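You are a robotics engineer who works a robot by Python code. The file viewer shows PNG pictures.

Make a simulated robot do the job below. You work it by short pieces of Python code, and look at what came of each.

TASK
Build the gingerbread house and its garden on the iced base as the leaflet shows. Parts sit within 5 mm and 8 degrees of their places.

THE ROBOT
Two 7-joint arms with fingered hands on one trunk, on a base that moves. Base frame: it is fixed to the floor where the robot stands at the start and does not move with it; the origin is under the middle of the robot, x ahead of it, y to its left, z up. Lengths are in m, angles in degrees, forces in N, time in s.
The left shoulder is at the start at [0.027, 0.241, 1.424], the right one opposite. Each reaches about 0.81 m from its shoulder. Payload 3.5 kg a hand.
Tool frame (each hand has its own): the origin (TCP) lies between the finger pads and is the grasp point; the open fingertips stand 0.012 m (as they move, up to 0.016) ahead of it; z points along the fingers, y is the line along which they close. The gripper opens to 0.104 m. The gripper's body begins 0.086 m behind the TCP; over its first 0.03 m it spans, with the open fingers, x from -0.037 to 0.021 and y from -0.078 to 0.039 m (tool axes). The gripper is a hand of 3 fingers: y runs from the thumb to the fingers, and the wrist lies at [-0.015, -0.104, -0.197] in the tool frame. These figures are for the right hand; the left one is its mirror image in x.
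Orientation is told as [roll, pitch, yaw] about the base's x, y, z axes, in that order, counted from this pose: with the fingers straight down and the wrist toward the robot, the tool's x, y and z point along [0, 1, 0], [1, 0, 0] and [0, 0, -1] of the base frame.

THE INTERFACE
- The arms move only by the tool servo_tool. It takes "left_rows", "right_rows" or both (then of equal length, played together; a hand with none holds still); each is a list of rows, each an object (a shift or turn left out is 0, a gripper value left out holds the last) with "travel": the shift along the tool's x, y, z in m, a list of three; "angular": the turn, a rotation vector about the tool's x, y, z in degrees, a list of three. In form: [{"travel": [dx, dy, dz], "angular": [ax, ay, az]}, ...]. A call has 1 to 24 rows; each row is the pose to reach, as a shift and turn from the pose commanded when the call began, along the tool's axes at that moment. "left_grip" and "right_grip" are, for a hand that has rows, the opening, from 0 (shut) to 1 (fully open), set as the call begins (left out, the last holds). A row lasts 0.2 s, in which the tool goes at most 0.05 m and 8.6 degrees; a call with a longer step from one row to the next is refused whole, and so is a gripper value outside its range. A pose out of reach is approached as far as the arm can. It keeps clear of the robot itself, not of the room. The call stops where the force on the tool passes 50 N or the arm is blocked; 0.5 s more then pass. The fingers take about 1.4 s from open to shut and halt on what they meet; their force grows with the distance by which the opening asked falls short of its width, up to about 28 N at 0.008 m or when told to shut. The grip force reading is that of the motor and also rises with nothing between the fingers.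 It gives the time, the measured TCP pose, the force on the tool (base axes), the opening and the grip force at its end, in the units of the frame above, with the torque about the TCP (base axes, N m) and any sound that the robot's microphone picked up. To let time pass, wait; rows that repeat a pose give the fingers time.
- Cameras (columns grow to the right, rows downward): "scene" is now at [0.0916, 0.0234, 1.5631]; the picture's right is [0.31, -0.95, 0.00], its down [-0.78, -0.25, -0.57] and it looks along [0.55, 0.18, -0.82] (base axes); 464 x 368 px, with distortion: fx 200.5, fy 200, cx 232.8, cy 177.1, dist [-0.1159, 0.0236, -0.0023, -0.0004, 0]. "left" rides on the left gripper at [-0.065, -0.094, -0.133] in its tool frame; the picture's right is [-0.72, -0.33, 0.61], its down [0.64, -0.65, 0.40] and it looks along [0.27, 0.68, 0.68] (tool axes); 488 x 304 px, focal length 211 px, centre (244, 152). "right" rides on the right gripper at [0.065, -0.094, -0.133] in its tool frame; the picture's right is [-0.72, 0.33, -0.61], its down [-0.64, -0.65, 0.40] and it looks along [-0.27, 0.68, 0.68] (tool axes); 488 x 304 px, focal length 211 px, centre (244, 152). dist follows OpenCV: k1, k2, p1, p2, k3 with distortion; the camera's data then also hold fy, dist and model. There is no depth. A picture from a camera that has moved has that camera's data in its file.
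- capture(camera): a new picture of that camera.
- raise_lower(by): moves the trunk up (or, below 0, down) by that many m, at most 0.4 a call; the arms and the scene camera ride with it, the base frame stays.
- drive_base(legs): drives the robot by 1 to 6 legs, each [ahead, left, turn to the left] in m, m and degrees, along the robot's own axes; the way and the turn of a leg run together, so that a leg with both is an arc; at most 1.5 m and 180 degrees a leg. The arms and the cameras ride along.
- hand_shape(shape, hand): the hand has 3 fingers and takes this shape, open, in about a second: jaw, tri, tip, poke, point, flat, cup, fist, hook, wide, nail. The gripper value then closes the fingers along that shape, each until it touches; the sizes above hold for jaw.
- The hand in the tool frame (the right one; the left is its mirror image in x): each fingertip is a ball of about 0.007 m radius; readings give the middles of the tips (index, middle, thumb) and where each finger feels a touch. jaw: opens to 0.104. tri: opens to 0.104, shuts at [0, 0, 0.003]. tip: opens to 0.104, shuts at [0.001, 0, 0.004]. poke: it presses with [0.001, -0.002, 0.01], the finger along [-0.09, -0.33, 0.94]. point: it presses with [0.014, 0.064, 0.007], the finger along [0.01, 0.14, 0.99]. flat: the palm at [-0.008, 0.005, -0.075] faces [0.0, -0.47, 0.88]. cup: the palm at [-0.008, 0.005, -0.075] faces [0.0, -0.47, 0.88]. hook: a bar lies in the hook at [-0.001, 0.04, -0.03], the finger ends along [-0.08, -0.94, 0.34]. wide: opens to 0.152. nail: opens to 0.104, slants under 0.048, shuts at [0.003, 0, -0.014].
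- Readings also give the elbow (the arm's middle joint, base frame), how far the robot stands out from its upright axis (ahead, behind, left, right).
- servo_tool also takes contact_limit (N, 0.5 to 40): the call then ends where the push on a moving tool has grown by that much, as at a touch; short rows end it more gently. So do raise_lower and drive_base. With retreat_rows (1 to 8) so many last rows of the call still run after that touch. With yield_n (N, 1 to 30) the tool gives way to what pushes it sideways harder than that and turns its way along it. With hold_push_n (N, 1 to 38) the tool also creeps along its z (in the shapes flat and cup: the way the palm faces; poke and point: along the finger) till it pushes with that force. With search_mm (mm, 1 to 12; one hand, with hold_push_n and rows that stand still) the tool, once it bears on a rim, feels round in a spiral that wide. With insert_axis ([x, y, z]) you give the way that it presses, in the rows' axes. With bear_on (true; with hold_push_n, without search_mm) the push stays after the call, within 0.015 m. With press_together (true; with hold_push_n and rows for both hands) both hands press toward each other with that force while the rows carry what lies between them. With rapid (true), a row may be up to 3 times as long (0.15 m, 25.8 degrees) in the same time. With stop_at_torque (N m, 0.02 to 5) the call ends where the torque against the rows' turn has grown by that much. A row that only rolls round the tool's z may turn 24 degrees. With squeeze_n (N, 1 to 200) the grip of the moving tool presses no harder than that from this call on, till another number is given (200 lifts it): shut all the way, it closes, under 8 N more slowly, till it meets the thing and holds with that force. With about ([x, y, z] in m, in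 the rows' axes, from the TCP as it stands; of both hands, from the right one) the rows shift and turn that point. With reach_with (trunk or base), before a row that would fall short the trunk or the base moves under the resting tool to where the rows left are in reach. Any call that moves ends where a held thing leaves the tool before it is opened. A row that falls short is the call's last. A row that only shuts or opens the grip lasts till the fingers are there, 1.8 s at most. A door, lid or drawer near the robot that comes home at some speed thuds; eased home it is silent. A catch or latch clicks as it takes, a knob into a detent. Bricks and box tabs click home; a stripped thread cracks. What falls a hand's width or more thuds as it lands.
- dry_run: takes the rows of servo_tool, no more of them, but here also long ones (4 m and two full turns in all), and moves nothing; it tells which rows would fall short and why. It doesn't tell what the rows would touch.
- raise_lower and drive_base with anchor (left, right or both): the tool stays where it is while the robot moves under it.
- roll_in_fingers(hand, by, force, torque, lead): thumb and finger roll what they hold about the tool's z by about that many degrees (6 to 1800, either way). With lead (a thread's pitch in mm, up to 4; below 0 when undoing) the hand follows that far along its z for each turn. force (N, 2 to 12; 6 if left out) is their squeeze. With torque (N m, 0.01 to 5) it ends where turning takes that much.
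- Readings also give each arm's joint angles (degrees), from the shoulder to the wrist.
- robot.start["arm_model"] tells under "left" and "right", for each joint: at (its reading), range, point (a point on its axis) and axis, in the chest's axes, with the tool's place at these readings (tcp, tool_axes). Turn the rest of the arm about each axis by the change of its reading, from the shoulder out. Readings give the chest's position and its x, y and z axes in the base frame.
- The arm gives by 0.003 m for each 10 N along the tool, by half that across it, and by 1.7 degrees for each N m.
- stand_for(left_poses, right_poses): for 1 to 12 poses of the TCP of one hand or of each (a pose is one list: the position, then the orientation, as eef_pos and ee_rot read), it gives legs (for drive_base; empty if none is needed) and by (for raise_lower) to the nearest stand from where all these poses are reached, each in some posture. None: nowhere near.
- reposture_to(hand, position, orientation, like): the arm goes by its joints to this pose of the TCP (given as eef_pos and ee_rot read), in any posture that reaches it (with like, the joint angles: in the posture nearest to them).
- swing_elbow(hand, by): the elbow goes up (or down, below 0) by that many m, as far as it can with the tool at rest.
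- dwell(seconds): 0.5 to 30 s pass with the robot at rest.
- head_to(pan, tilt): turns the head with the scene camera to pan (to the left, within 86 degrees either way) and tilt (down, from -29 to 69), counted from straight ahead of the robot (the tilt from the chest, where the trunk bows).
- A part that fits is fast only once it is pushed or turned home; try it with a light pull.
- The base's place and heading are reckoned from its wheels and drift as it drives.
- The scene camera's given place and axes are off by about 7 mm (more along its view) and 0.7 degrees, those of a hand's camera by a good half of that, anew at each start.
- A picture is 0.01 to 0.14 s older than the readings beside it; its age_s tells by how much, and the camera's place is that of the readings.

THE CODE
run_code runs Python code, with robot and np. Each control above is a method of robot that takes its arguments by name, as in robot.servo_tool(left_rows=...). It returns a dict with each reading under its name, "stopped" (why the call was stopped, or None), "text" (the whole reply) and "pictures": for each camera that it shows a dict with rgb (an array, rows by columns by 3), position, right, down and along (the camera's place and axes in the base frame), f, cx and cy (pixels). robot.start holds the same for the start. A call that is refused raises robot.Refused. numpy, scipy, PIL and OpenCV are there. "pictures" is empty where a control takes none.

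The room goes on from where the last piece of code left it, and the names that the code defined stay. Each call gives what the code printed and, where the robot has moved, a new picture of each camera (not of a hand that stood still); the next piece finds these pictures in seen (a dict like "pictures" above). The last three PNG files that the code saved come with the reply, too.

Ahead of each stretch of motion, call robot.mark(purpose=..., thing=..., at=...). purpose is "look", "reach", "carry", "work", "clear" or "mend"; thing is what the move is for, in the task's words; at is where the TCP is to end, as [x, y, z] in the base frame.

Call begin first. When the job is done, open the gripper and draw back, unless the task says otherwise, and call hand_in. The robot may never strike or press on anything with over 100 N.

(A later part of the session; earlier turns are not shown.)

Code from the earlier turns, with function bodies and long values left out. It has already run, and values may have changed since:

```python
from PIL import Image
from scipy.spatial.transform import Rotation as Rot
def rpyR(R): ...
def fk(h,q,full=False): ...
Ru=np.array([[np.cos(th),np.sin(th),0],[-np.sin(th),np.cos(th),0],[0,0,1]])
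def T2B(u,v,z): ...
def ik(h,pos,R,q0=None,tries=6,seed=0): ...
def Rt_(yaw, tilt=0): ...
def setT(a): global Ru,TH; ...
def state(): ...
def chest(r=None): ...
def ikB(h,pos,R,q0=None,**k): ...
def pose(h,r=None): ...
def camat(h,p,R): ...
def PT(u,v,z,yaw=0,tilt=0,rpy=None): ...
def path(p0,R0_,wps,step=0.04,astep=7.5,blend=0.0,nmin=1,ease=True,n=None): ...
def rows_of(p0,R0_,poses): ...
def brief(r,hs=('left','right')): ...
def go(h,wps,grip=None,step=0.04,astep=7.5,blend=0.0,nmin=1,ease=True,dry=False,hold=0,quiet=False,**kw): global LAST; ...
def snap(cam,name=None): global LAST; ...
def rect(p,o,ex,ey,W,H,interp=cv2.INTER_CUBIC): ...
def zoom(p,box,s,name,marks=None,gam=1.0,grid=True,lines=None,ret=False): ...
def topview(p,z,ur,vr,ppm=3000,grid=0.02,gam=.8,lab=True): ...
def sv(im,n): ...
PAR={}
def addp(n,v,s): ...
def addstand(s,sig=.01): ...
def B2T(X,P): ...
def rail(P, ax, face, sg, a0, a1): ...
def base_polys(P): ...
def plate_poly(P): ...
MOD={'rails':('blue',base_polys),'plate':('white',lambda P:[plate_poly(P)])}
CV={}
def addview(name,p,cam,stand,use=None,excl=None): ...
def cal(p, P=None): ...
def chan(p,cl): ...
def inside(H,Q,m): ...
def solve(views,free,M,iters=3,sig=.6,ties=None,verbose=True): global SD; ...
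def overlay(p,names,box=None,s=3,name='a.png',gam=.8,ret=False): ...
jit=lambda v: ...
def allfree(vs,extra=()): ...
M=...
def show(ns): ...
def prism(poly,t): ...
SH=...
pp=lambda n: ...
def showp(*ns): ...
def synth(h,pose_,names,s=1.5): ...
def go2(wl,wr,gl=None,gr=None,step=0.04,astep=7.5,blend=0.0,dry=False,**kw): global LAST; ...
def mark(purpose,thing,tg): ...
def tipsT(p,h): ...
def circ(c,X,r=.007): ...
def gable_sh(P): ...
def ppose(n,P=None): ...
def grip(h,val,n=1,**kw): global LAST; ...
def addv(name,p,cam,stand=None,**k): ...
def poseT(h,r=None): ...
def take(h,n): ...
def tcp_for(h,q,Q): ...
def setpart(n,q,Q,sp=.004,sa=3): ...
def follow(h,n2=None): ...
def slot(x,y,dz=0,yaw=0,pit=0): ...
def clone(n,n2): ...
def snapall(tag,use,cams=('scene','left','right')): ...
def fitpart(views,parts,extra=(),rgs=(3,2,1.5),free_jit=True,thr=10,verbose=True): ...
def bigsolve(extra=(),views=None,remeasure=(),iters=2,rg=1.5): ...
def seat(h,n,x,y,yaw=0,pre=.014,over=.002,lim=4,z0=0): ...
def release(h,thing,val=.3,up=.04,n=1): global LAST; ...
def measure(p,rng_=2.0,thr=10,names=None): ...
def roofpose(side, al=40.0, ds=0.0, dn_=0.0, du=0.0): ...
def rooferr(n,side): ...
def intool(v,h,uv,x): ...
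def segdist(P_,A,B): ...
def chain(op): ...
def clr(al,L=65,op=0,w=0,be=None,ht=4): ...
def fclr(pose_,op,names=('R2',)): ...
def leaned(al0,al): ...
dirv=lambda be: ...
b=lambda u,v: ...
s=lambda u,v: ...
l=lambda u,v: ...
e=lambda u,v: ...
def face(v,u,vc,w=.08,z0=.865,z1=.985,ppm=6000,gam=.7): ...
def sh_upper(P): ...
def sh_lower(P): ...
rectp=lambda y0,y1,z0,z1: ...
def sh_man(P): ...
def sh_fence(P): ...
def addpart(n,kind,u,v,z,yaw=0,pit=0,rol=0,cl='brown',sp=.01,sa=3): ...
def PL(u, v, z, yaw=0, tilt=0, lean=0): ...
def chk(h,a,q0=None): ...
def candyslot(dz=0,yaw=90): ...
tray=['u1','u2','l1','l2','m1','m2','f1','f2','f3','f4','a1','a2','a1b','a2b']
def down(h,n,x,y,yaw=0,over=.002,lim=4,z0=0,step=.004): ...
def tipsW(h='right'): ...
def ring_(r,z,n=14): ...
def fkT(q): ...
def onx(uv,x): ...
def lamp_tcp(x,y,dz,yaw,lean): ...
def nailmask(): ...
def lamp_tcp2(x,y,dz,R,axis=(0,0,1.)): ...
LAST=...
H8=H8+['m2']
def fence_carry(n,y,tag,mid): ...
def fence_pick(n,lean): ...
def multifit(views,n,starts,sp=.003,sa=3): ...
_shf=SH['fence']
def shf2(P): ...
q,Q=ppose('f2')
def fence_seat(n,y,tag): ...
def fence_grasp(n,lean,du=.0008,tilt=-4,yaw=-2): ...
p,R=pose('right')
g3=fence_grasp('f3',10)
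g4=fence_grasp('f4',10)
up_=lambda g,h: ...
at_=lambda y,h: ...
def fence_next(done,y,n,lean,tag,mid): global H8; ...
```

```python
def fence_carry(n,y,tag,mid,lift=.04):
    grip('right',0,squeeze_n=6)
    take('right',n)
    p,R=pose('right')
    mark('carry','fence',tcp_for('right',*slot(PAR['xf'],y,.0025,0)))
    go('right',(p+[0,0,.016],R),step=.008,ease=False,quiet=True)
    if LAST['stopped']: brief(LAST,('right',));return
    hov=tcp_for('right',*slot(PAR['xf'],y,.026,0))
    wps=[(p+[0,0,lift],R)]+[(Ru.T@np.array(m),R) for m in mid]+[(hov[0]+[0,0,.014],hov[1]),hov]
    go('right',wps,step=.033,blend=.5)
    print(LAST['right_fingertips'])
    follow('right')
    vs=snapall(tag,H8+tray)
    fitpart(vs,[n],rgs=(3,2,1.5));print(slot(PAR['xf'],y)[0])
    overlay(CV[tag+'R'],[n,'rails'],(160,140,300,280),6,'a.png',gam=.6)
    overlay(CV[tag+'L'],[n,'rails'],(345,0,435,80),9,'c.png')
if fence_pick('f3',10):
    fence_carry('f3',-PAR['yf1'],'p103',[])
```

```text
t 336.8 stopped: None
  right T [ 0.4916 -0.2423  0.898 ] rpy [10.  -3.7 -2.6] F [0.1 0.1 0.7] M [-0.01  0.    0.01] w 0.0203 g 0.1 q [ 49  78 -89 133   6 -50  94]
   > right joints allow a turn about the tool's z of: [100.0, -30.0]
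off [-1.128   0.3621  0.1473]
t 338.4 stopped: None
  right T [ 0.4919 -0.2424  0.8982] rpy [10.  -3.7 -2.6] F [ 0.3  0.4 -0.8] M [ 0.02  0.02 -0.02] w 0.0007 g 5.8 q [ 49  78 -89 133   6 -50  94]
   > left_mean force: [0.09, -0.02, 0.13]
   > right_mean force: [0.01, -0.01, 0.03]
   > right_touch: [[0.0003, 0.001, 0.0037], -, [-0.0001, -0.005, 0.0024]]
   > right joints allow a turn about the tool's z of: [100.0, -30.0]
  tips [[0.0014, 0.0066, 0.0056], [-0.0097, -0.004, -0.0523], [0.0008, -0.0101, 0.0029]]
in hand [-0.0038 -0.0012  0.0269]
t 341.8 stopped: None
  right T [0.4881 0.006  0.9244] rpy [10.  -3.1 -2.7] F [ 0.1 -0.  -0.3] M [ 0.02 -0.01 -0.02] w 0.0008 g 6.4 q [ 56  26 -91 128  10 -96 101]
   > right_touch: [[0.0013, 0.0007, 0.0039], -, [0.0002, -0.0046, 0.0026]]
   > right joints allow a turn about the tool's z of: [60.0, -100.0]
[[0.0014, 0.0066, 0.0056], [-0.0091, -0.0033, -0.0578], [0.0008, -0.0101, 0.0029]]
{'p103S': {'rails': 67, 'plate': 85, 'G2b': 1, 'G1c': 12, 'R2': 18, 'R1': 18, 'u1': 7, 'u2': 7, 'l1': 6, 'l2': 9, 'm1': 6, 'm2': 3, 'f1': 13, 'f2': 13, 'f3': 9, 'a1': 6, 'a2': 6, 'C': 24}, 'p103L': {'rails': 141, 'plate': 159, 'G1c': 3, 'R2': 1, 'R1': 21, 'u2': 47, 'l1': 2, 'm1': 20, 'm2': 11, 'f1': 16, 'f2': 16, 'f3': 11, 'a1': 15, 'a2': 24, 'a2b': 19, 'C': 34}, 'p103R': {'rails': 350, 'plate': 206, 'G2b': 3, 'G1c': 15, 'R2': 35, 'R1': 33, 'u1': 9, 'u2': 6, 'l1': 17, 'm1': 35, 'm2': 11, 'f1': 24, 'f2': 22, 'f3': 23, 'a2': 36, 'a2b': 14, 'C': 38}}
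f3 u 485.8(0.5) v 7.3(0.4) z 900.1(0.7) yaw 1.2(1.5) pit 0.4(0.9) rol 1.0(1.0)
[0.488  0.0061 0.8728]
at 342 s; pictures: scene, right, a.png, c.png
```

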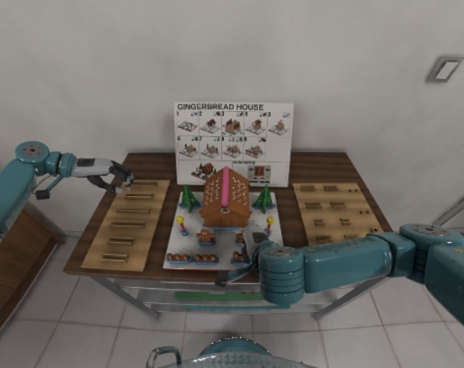

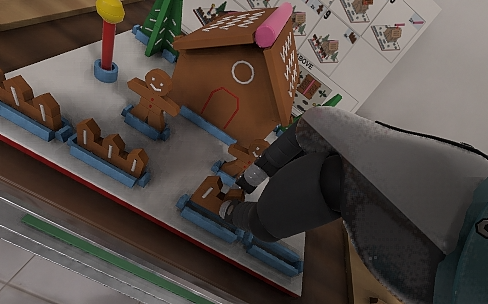

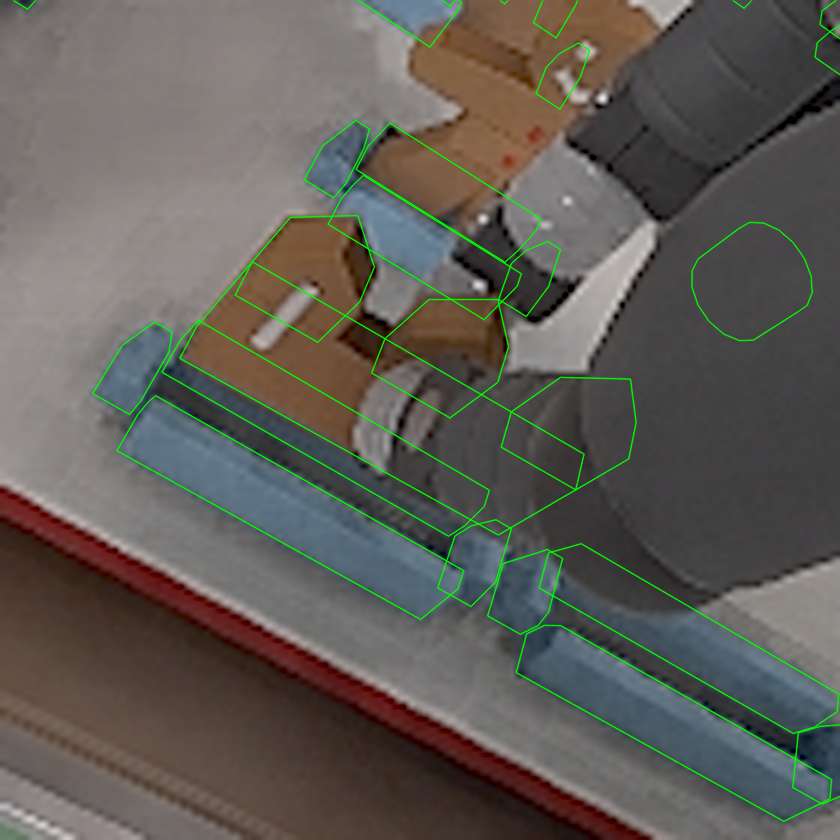

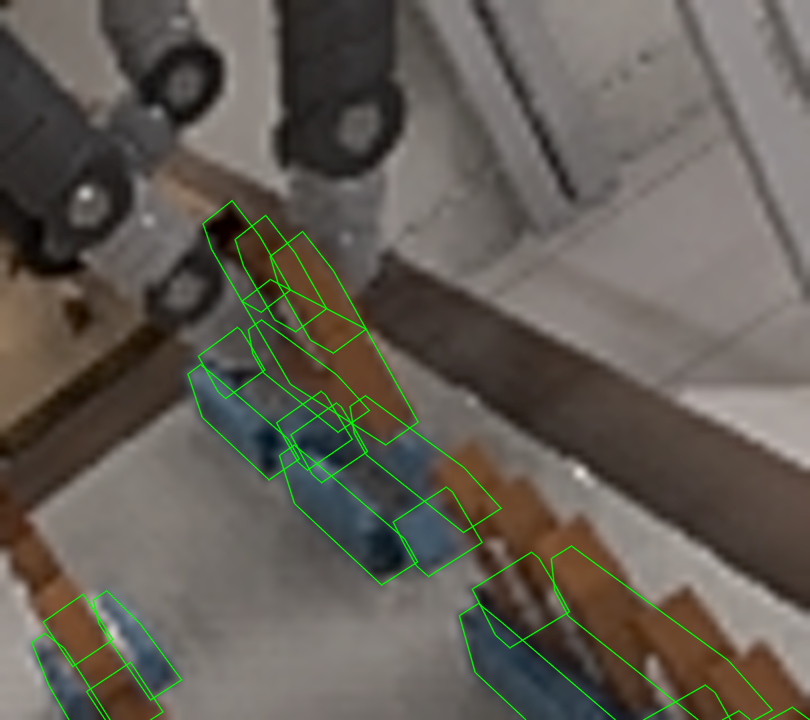

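```python
fence_seat('f3',-PAR['yf1'],'p104')
```

```text
in hand [-0.003  -0.0037  0.024 ]
t 342.6 stopped: None
  right T [0.4908 0.0045 0.917 ] rpy [ 9.  -3.8 -4.4] F [-0.2  0.5 -0.8] M [-0.01 -0.05 -0.03] w 0.0008 g 5.6 q [ 55  25 -91 126   8 -97 102]
   > right_touch: [[0.0009, 0.0013, 0.0042], -, [0.0, -0.0053, 0.0026]]
   > right joints allow a turn about the tool's z of: [60.0, -100.0]
{'p104L': {'rails': 141, 'plate': 161, 'G1c': 3, 'R1': 21, 'u2': 47, 'l1': 2, 'm1': 20, 'm2': 9, 'f1': 16, 'f2': 16, 'f3': 14, 'a1': 16, 'a2': 24, 'a2b': 19, 'C': 34}, 'p104R': {'rails': 337, 'plate': 211, 'G2b': 3, 'G1c': 15, 'R2': 34, 'R1': 24, 'u1': 12, 'u2': 6, 'l1': 15, 'l2': 9, 'm1': 34, 'm2': 11, 'f1': 21, 'f2': 25, 'f3': 22, 'a2': 38, 'a2b': 8, 'C': 29}}
f3 u 488.7(0.5) v 5.8(0.4) z 892.3(0.8) yaw -0.9(1.0) pit -0.3(0.8) rol -0.2(0.9)
err [ 0.6137 -0.2967 19.4749]
in hand [-0.0027 -0.0039  0.0244]
t 344.5 stopped: stopped in row 5 (right hand): the force on the tool changed by as much as was asked; the commanded pose now lies on the row's line, as far along as the tool got
  right T [0.4905 0.0058 0.901 ] rpy [ 8.9 -3.1 -3.8] F [-0.8 -0.7  0.6] M [0.01 0.02 0.02] w 0.0001 g 6.1 q [ 54  25 -92 124   7 -94 102]
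   > right_touch: [[0.001, 0.0024, 0.0035], -, [0.0016, -0.0052, 0.0039]]
   > right joints allow a turn about the tool's z of: [30.0, -360.0]
   > stopped in row 5 (right hand): the force on the tool changed by as much as was asked; the commanded pose now lies on the row's line, as far along as the tool got
part - slot (mm) [-0.0342  1.0076  1.002 ]
{'p104bL': {'rails': 130, 'plate': 156, 'G1c': 3, 'R2': 2, 'R1': 20, 'u2': 47, 'l1': 2, 'm1': 20, 'm2': 10, 'f1': 16, 'f2': 14, 'f3': 7, 'a1': 16, 'a2': 24, 'a2b': 19, 'C': 34}, 'p104bR': {'rails': 331, 'plate': 217, 'G1c': 21, 'R2': 36, 'R1': 8, 'u1': 16, 'u2': 8, 'l1': 8, 'l2': 15, 'm1': 39, 'm2': 10, 'f1': 22, 'f2': 29, 'f3': 10, 'a2': 34, 'C': 12}}
f3 u 487.8(1.5) v 6.6(0.8) z 876.0(1.3) yaw -1.4(1.8) pit 0.5(2.5) rol -0.3(1.8)
at 344 s; pictures: scene, right, a.png, c.png
```

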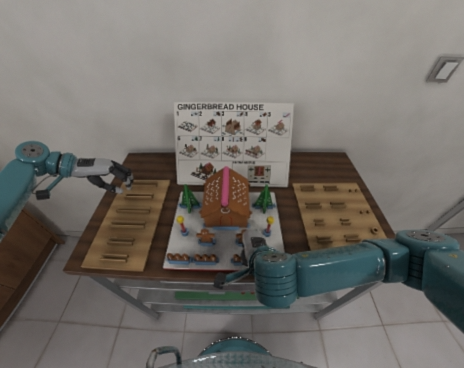

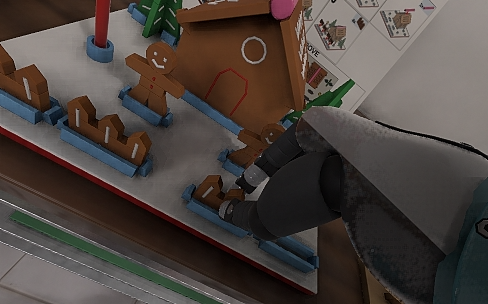

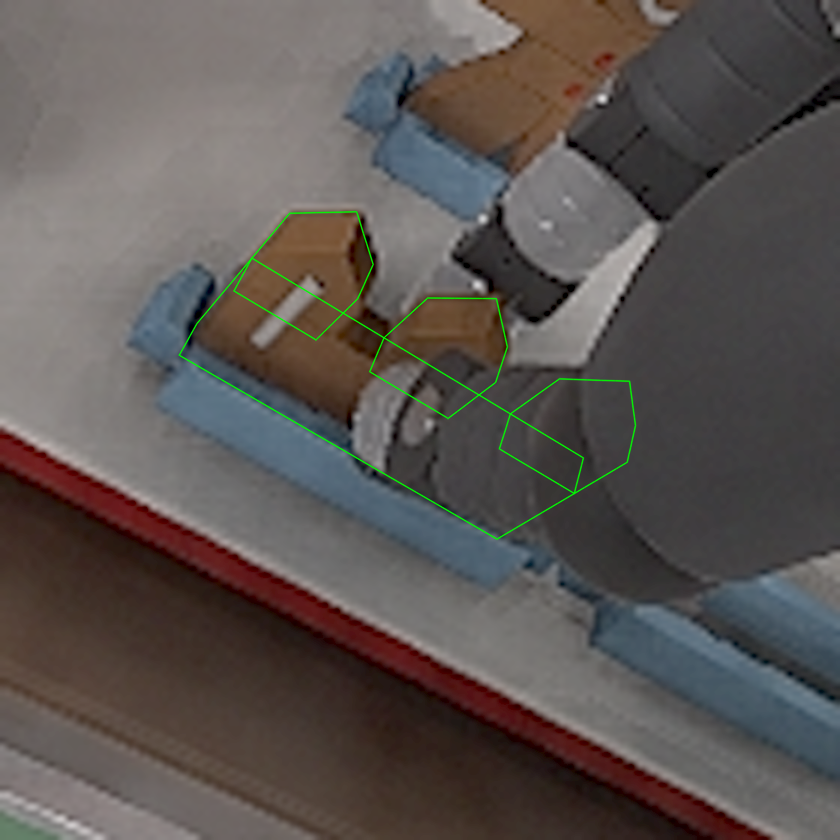

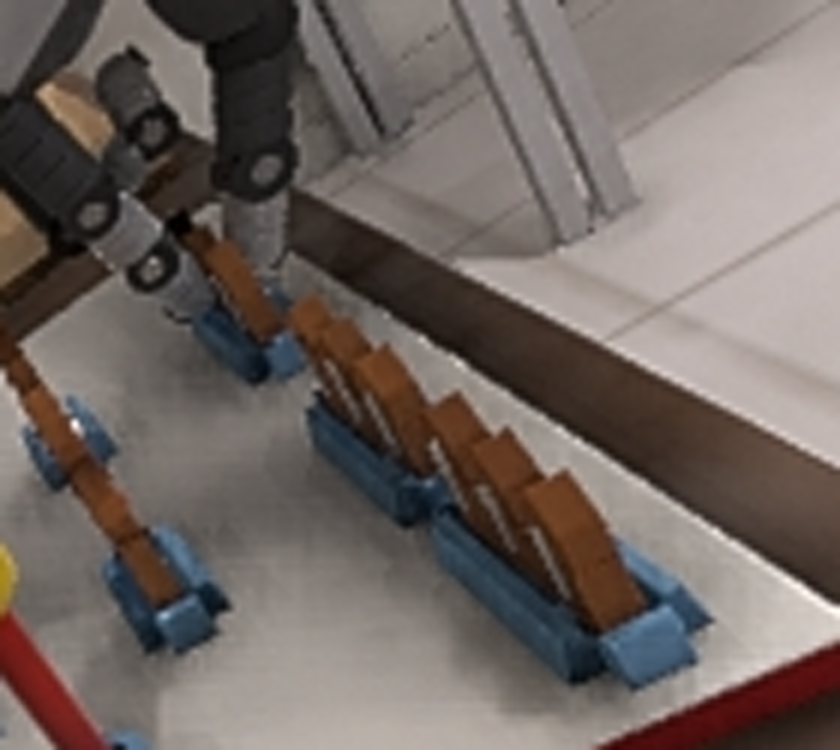

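```python
fence_next('f3',-PAR['yf1'],'f4',10,'p105',[(.486,-.08,.95)])
```

```text
t 349.6 stopped: None
  right T [ 0.4928 -0.3348  0.9316] rpy [10.1 -4.3 -2.3] F [-0.9  0.1  0.4] M [0.02 0.04 0.02] w 0.0203 g 0.0 q [ 50  95 -84 130  18 -30  84]
   > right joints allow a turn about the tool's z of: [120.0, -10.0]
{'p105S': {'rails': 108, 'plate': 109, 'G2b': 1, 'G1c': 12, 'R2': 18, 'R1': 18, 'u1': 7, 'u2': 7, 'l1': 6, 'l2': 9, 'm1': 7, 'm2': 8, 'f1': 13, 'f2': 14, 'f3': 12, 'a1': 6, 'a2': 6, 'C': 24}, 'p105L': {'rails': 141, 'plate': 164, 'G1c': 3, 'R2': 1, 'R1': 20, 'u2': 47, 'l1': 2, 'm1': 20, 'm2': 10, 'f1': 16, 'f2': 15, 'f3': 12, 'f4': 1, 'a1': 16, 'a2': 24, 'a2b': 19, 'C': 34}, 'p105R': {'rails': 40, 'plate': 95, 'u1': 11, 'l2': 9, 'f4': 1, 'a1': 15}}
f3 u 488.7(1.2) v 6.1(1.7) z 875.6(1.5) yaw -0.1(1.1) pit -0.4(2.2) rol -0.1(2.6)
off [-0.1395 -1.9231 33.9058]
at 350 s; pictures: scene, right, a.png, c.png
```

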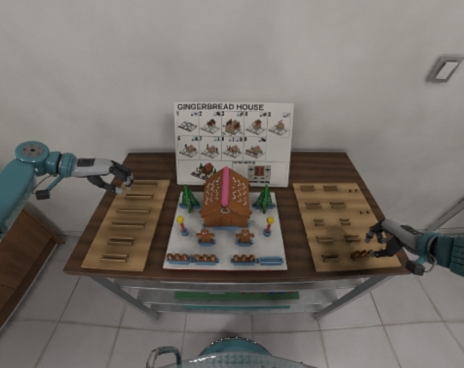

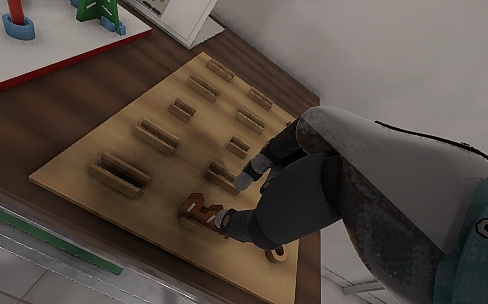

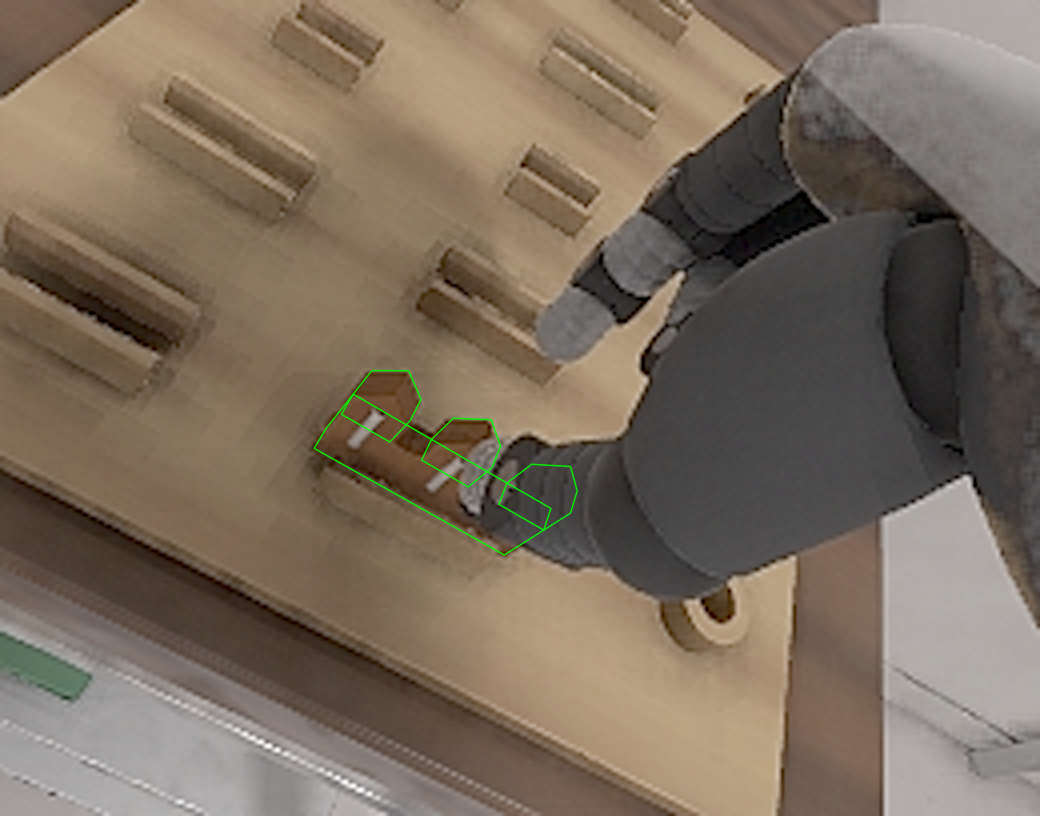

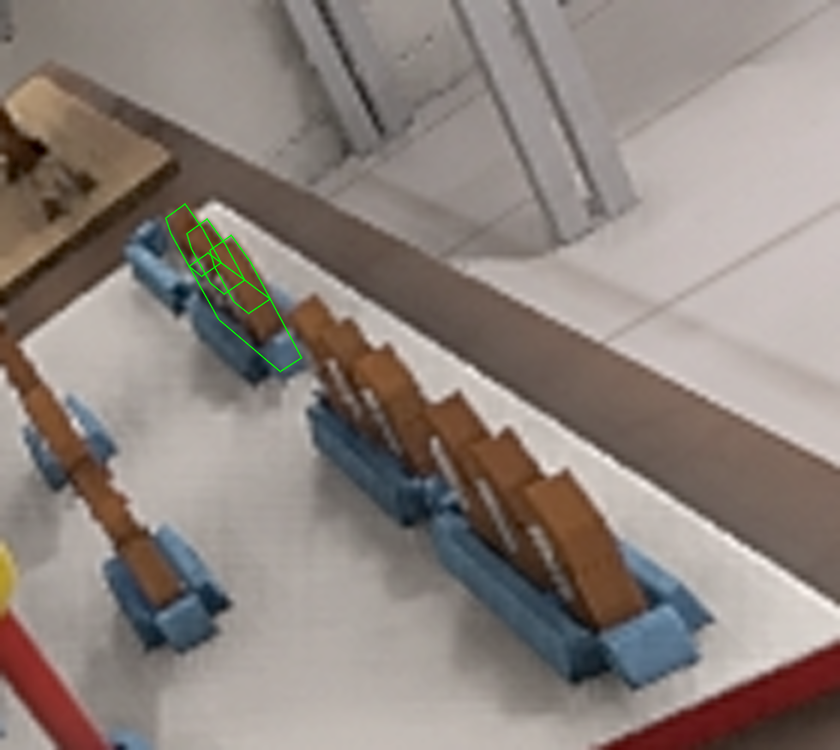

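```python
if fence_pick('f4',10):
    fence_carry('f4',-PAR['yf2'],'p106',[])
```

```text
t 350.8 stopped: None
  right T [ 0.4927 -0.3321  0.8982] rpy [10.  -3.9 -3.1] F [ 0.3 -0.4  0.6] M [-0.01  0.02  0.  ] w 0.0203 g 0.0 q [ 48  90 -87 125   9 -30  91]
   > right joints allow a turn about the tool's z of: [130.0, -20.0]
off [-0.264   0.8254  0.5058]
t 352.4 stopped: None
  right T [ 0.4928 -0.3321  0.8984] rpy [10.  -3.9 -3.1] F [ 0.3 -0.5 -0.2] M [-0.   -0.04  0.02] w 0.0 g 5.7 q [ 48  90 -87 125   9 -30  91]
   > left_mean force: [-0.08, -0.06, 0.13]
   > right_mean force: [-0.12, -0.11, 0.26]
   > right_touch: [[0.0014, 0.0029, 0.004], -, [0.0001, -0.0042, 0.0039]]
   > right joints allow a turn about the tool's z of: [130.0, -20.0]
  tips [[0.0011, 0.0075, 0.0051], [-0.009, -0.0037, -0.0524], [-0.0008, -0.0088, 0.003]]
in hand [-0.0044 -0.002   0.0271]
t 355.9 stopped: None
  right T [ 0.4886 -0.0703  0.9252] rpy [ 9.9 -3.4 -3.2] F [-0.9  0.4  0.4] M [-0.   -0.01 -0.03] w 0.0 g 6.2 q [ 54  42 -89 136   9 -88  98]
   > right_touch: [[0.0012, 0.0023, 0.0043], -, [-0.0004, -0.0041, 0.0037]]
   > right joints allow a turn about the tool's z of: [30.0, -90.0]
[[0.0012, 0.0066, 0.0049], [-0.0091, -0.0025, -0.0583], [0.0, -0.0092, 0.0033]]
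{'p106S': {'rails': 86, 'plate': 91, 'G2b': 1, 'G1c': 12, 'R2': 18, 'R1': 18, 'u1': 7, 'u2': 7, 'l1': 6, 'l2': 7, 'm1': 7, 'm2': 6, 'f1': 14, 'f2': 15, 'f3': 9, 'f4': 10, 'a1': 6, 'a2': 6, 'C': 24}, 'p106L': {'rails': 136, 'plate': 164, 'G1c': 3, 'R2': 1, 'R1': 21, 'u2': 47, 'l1': 2, 'm1': 20, 'm2': 11, 'f1': 16, 'f2': 14, 'f3': 11, 'f4': 9, 'a1': 16, 'a2': 24, 'a2b': 19, 'C': 34}, 'p106R': {'rails': 326, 'plate': 145, 'G2b': 4, 'G1c': 48, 'R2': 26, 'u1': 19, 'u2': 5, 'l2': 25, 'm1': 49, 'm2': 24, 'f2': 21, 'f3': 28, 'f4': 22, 'a1': 20, 'a1b': 14, 'a2': 15}}
f4 u 485.9(0.6) v -68.7(0.5) z 898.5(1.1) yaw -0.1(1.3) pit 0.1(1.0) rol -0.5(1.1)
[ 0.4876 -0.0684  0.8728]
at 356 s; pictures: scene, right, a.png, c.png
```

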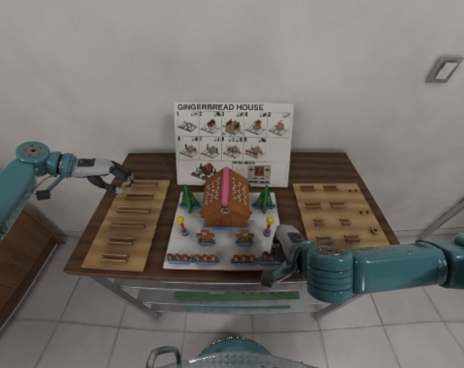

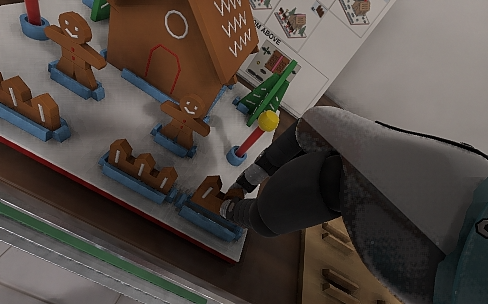

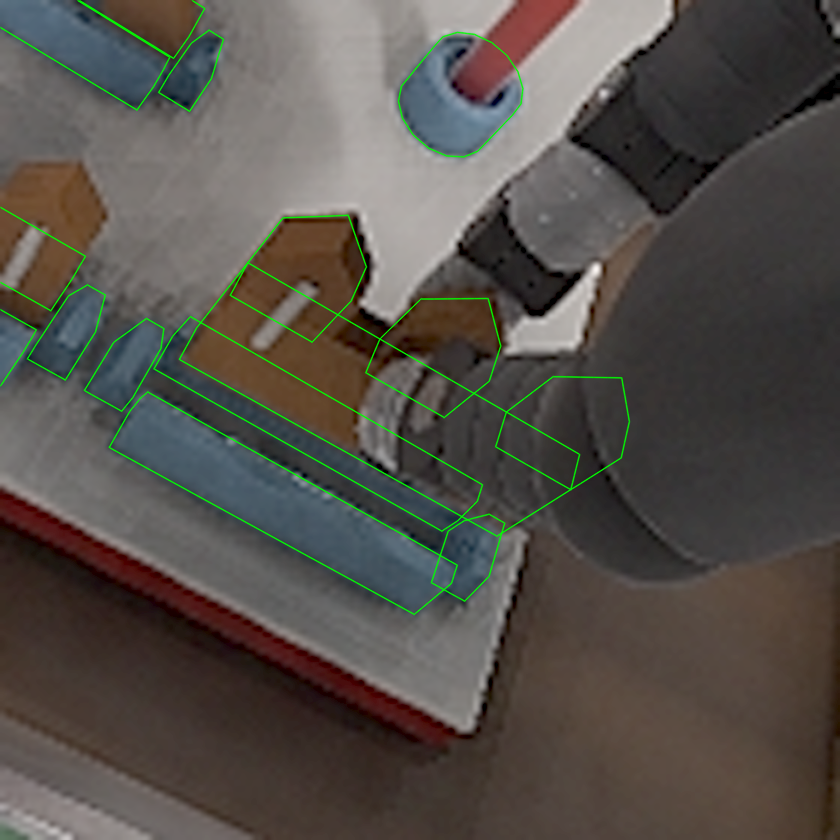

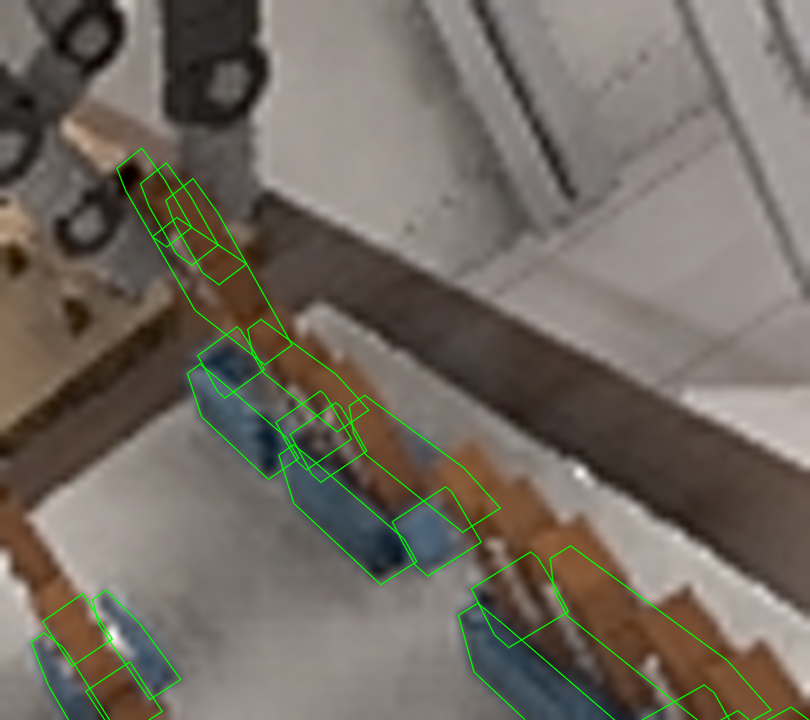

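```python
fence_seat('f4',-PAR['yf2'],'p107')
```

```text
in hand [-0.0032 -0.0044  0.0264]
t 356.7 stopped: None
  right T [ 0.4896 -0.0693  0.9209] rpy [10.5 -3.4 -3.2] F [-0.4 -0.4 -0.7] M [ 0.02 -0.02 -0.02] w 0.0 g 5.7 q [ 54  43 -90 136   8 -87 100]
   > right_touch: [[0.001, 0.0035, 0.0036], -, [0.0004, -0.0044, 0.0041]]
   > right joints allow a turn about the tool's z of: [70.0, -90.0]
{'p107L': {'rails': 136, 'plate': 164, 'G1c': 3, 'R2': 1, 'R1': 21, 'u2': 47, 'l1': 2, 'm1': 20, 'm2': 11, 'f1': 16, 'f2': 15, 'f3': 11, 'f4': 6, 'a1': 16, 'a2': 24, 'a2b': 19, 'C': 34}, 'p107R': {'rails': 332, 'plate': 141, 'G2b': 5, 'G1c': 45, 'R2': 24, 'u1': 20, 'u2': 5, 'l2': 26, 'm1': 47, 'm2': 25, 'f2': 20, 'f3': 34, 'f4': 23, 'a1': 18, 'a1b': 16, 'a2': 12}}
f4 u 487.8(0.7) v -68.2(0.4) z 893.3(1.2) yaw -1.0(1.2) pit 0.9(1.0) rol 0.3(0.9)
err [ 0.1857  0.1858 20.4438]
in hand [-0.004  -0.0035  0.0272]
t 358.6 stopped: stopped in row 5 (right hand): the force on the tool changed by as much as was asked; the commanded pose now lies on the row's line, as far along as the tool got
  right T [ 0.4893 -0.0695  0.9022] rpy [10.5 -4.3 -2.6] F [-0.1 -0.7  0.8] M [-0.01  0.01  0.  ] w 0.0 g 5.7 q [ 52  42 -92 133   4 -84 100]
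   > right_touch: [[0.0008, 0.0027, 0.0045], -, [0.0009, -0.0038, 0.0036]]
   > right joints allow a turn about the tool's z of: [40.0, -90.0]
   > stopped in row 5 (right hand): the force on the tool changed by as much as was asked; the commanded pose now lies on the row's line, as far along as the tool got
part - slot (mm) [ 0.3309 -0.0836 -0.7819]
{'p107bL': {'rails': 134, 'plate': 164, 'G1c': 3, 'R2': 1, 'R1': 21, 'u2': 47, 'l1': 2, 'm1': 20, 'm2': 11, 'f1': 16, 'f2': 14, 'f3': 9, 'f4': 4, 'a1': 16, 'a2': 24, 'a2b': 19, 'C': 34}, 'p107bR': {'rails': 302, 'plate': 146, 'G2b': 5, 'G1c': 40, 'R2': 20, 'u1': 21, 'u2': 1, 'l2': 28, 'm1': 34, 'm2': 24, 'f2': 25, 'f3': 32, 'f4': 8, 'a1': 18, 'a1b': 20}}
f4 u 488.3(1.7) v -67.5(0.9) z 875.3(1.6) yaw -0.5(2.3) pit 0.2(2.7) rol -0.3(1.8)
at 359 s; pictures: scene, right, a.png, c.png
```

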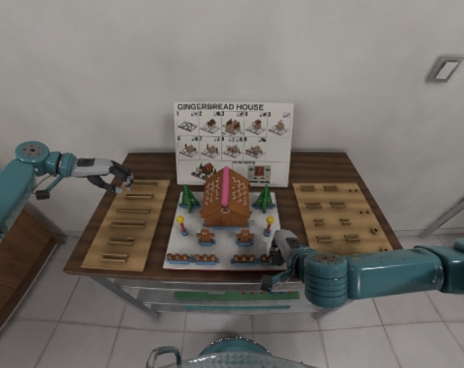

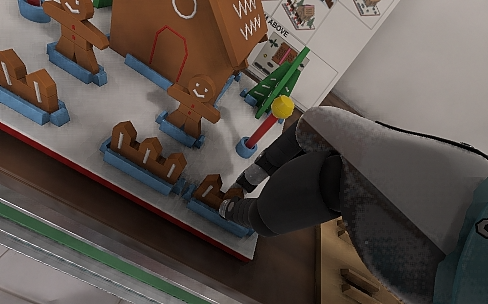

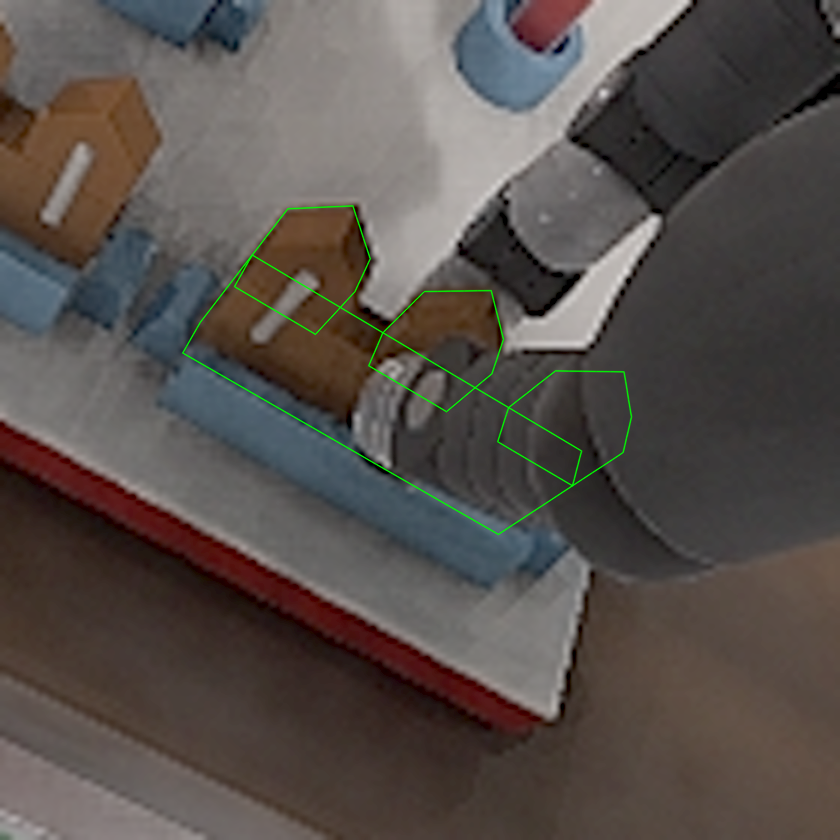

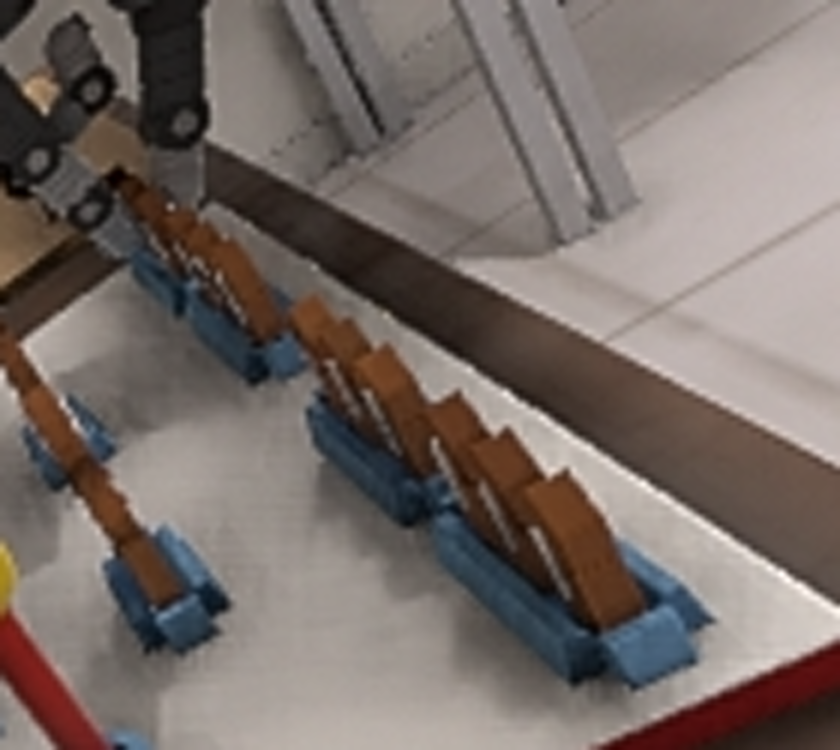

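```python
ALL=H8+['f4']
cands=[(.52,-.2,1.02,30,0,10),(.54,-.22,1.02,50,0,10),(.55,-.2,1.02,60,0,0),(.53,-.2,1.0,45,0,0)]
ims=[synth('right',PL(*c_),ALL,s=1.0) for c_ in cands]
Image.fromarray(np.vstack([np.hstack(ims[:2]),np.hstack(ims[2:])])).save('a.png')
for c_ in cands: chk('right',c_)
```

```text
right (0.52, -0.2, 1.02, 30, 0, 10) err 0.0001 [ 82  78 -90 131  71 -45  31] wrist [ 0.454 -0.294  1.211]
right (0.54, -0.22, 1.02, 50, 0, 10) err 0.0000 [ 89  74 -96 115 102 -46 -13] wrist [ 0.511 -0.331  1.211]
right (0.55, -0.2, 1.02, 60, 0, 0) err 0.0003 [  95   70 -101  118   95  -44  -16] wrist [ 0.511 -0.298  1.217]
right (0.53, -0.2, 1.0, 45, 0, 0) err 0.0000 [ 87  74 -98 128  70 -43  15] wrist [ 0.467 -0.284  1.197]
at 359 s; pictures: a.png
```

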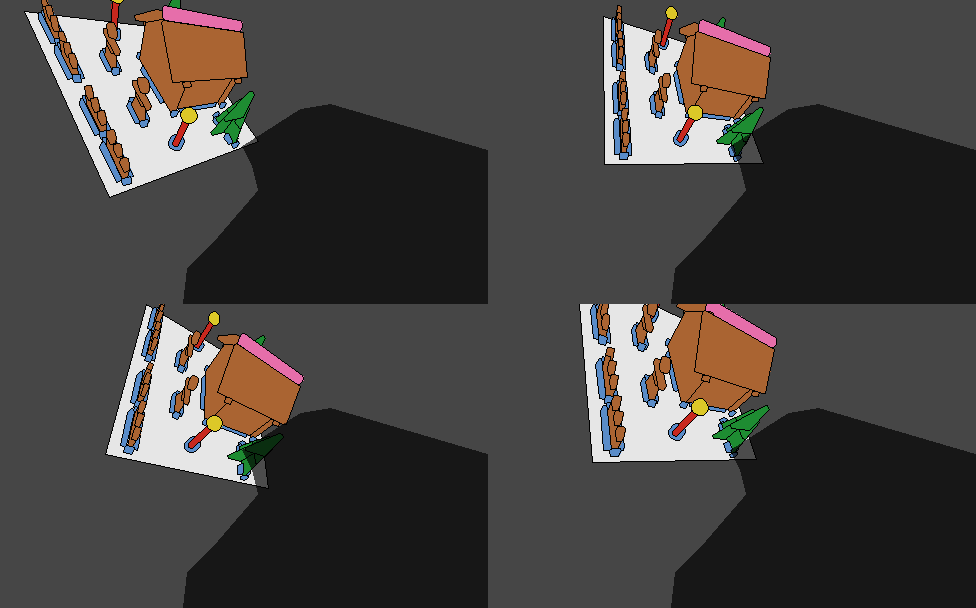

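```python
p,R=release('right','fence',.2,up=.03)
go('right',(p,R),step=.012,ease=False,quiet=True)
tray.remove('f4');H8=H8+['f4'];setpart('f4',*slot(PAR['xf'],-PAR['yf2'],.0025))
end=PL(.52,-.22,1.02,32,0,12);mark('clear','fence',end)
go('right',[PL(.49,-.09,.975,3,0,10),end],step=.035,blend=.5,grip=1.0)
vs=snapall('p108',H8)
overlay(CV['p108R'],[n for n in H8 if n not in('rails','plate')],(0,0,300,220),3,'a.png',gam=.7)
zoom(CV['p108R'],(0,0,300,220),3,'b.png',gam=.7)
zoom(CV['p108L'],(230,0,488,210),4,'c.png')
```

```text
t 363.6 stopped: None
  right T [ 0.5181 -0.2192  1.0192] rpy [11.9  0.2 31.6] F [ 0.1 -0.2 -0.3] M [ 0.03 -0.04 -0.03] w 0.0989 g 0.1 q [ 73  81 -80 128  80 -45  20]
   > right joints allow a turn about the tool's z of: [140.0, -190.0]
at 364 s; pictures: scene, right, a.png, b.png, c.png
```

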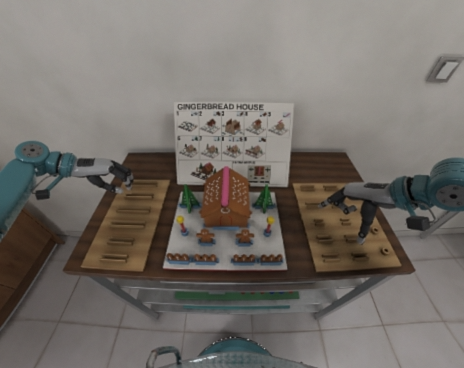

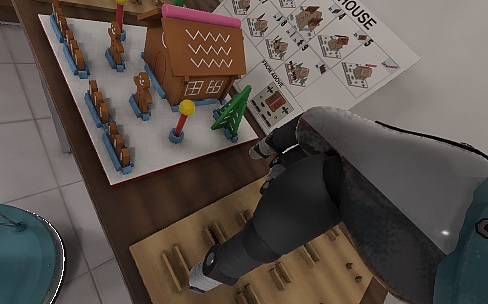

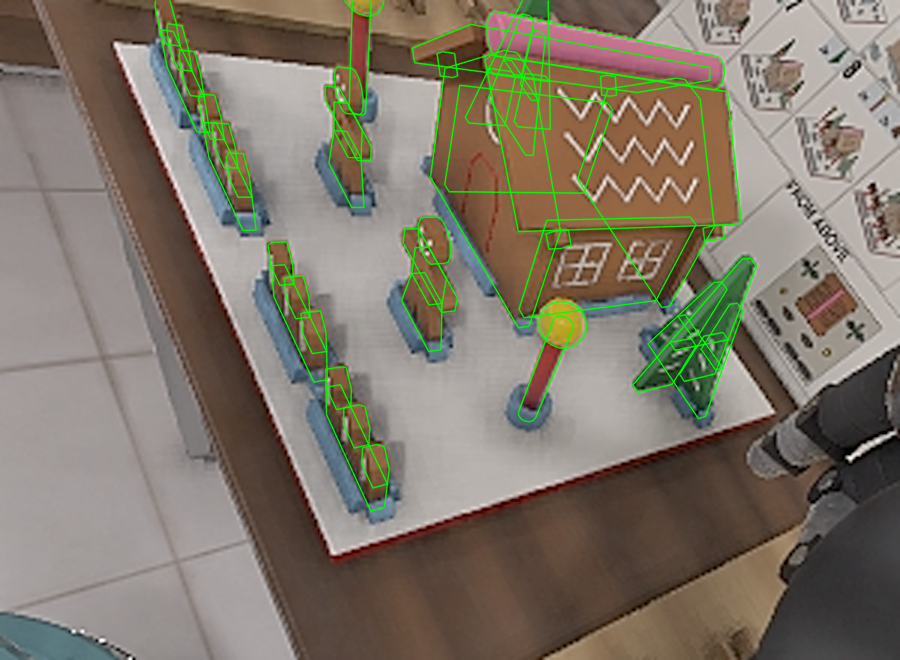

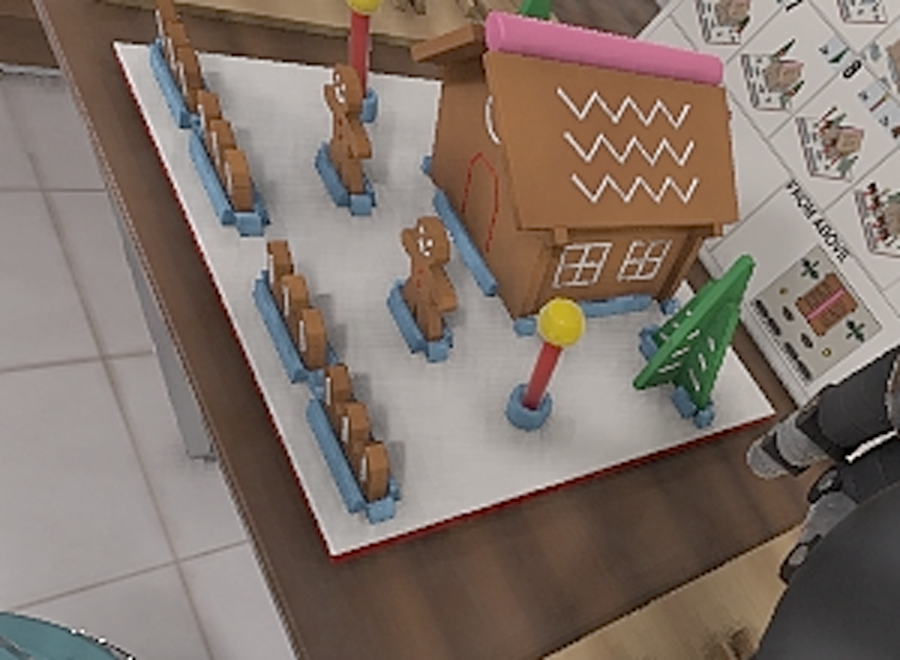

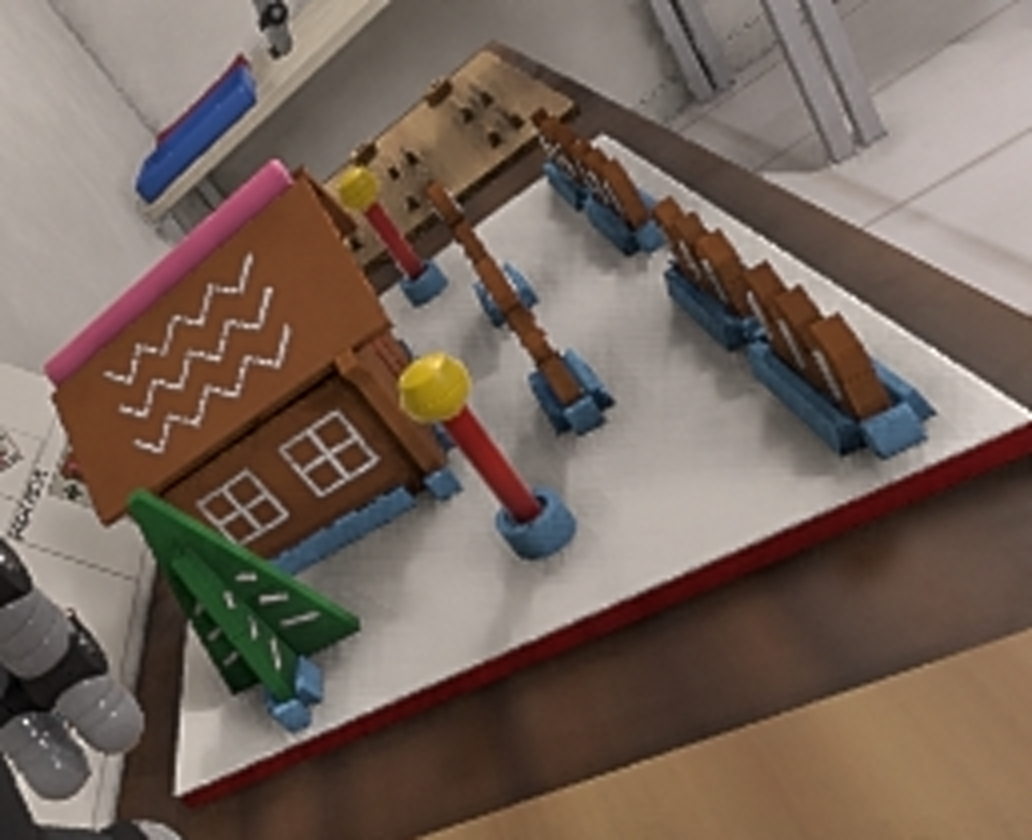

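```python
places={'l1':('xt',PAR['yt'],0,.002),'l2':('xt',-PAR['yt'],0,.002),'u2':('xt',PAR['yt'],90,.002),'u1':('xt',-PAR['yt'],90,.002),'a1':('xl',-PAR['yl'],0,.002),'a2':('xl',PAR['yl'],0,.002),'m1':('xm',PAR['ym'],0,.002),'m2':('xm',-PAR['ym'],0,.002),'f1':('xf',PAR['yf2'],0,.0025),'f2':('xf',PAR['yf1'],0,.0025),'f3':('xf',-PAR['yf1'],0,.0025),'f4':('xf',-PAR['yf2'],0,.0025)}
for n,(x,y,yw,dz) in places.items(): setpart(n,*slot(PAR[x],y,dz,yw),sp=.005,sa=5)
house=['G1c','G2b','W1','W2','R1','R2','C']
old={n:ppose(n) for n in house}
for v in ('p106R','p103R'): pass
VV=['p108S','p108L','p108R','p106R','p103R']
CV['p106R']['use']=[n for n in H8 if n!='f4'];CV['p103R']['use']=[n for n in H8 if n not in('f3','f4')]
fitpart(VV,list(places),rgs=(2.5,1.5),verbose=False)
for n,(x,y,yw,dz) in places.items():
    q,Q=ppose(n);q0,Q0=slot(PAR[x],y,dz,yw)
    ang=np.degrees(np.arccos(Q[2,2])) if n[0]=='a' else np.degrees(Rot.from_matrix(Q0.T@Q).magnitude())
    print(n,((q-q0)*1e3).round(1),round(ang,1),'deg  edges',sum(len(M[v].get(n,[])) for v in VV))
for n in ('R1','R2','C','G1c','G2b'): setpart(n,*old[n],sp=.003,sa=2)
fitpart(VV,['R1','R2','C','G1c','G2b'],rgs=(2,1.5),verbose=False)
for n in ('R1','R2','C','G1c','G2b'):
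    q,Q=ppose(n);print(n,'moved',((q-old[n][0])*1e3).round(1),round(np.degrees(Rot.from_matrix(old[n][1].T@Q).magnitude()),1))
zoom(CV['p108S'],(150,90,310,280),6,'a.png')
zoom(CV['p54R'],(0,0,130,115),8,'b.png')
```

```text
l1 [ 0.8 -0.3  1.5] 0.4 deg  edges 26
l2 [-0.8  0.7  0.2] 2.1 deg  edges 50
u2 [ 0.2 -1.2  0. ] 1.0 deg  edges 72
u1 [0.1 1.7 0.2] 1.1 deg  edges 54
a1 [-0.5 -0.3  0.6] 0.3 deg  edges 57
a2 [-0.1  0.   1.1] 0.2 deg  edges 97
m1 [-0.1 -0.3  0.4] 1.7 deg  edges 128
m2 [ 0.4  0.7 -0.4] 2.6 deg  edges 66
f1 [ 0.1 -0.7  0.1] 0.7 deg  edges 65
f2 [ 0.7 -0.6  0.1] 1.1 deg  edges 93
f3 [ 0.1 -0.1  0.2] 0.6 deg  edges 66
f4 [ 0.1  0.7 -0.3] 0.9 deg  edges 37
R1 moved [-0.5  0.1 -0.2] 0.7
R2 moved [-0.9 -0.  -0.7] 0.9
C moved [-0.9 -0.3 -0. ] 0.3
G1c moved [-0.2  0.2  0.2] 0.3
G2b moved [0.7 0.4 0.6] 0.2
at 364 s; pictures: a.png, b.png
```

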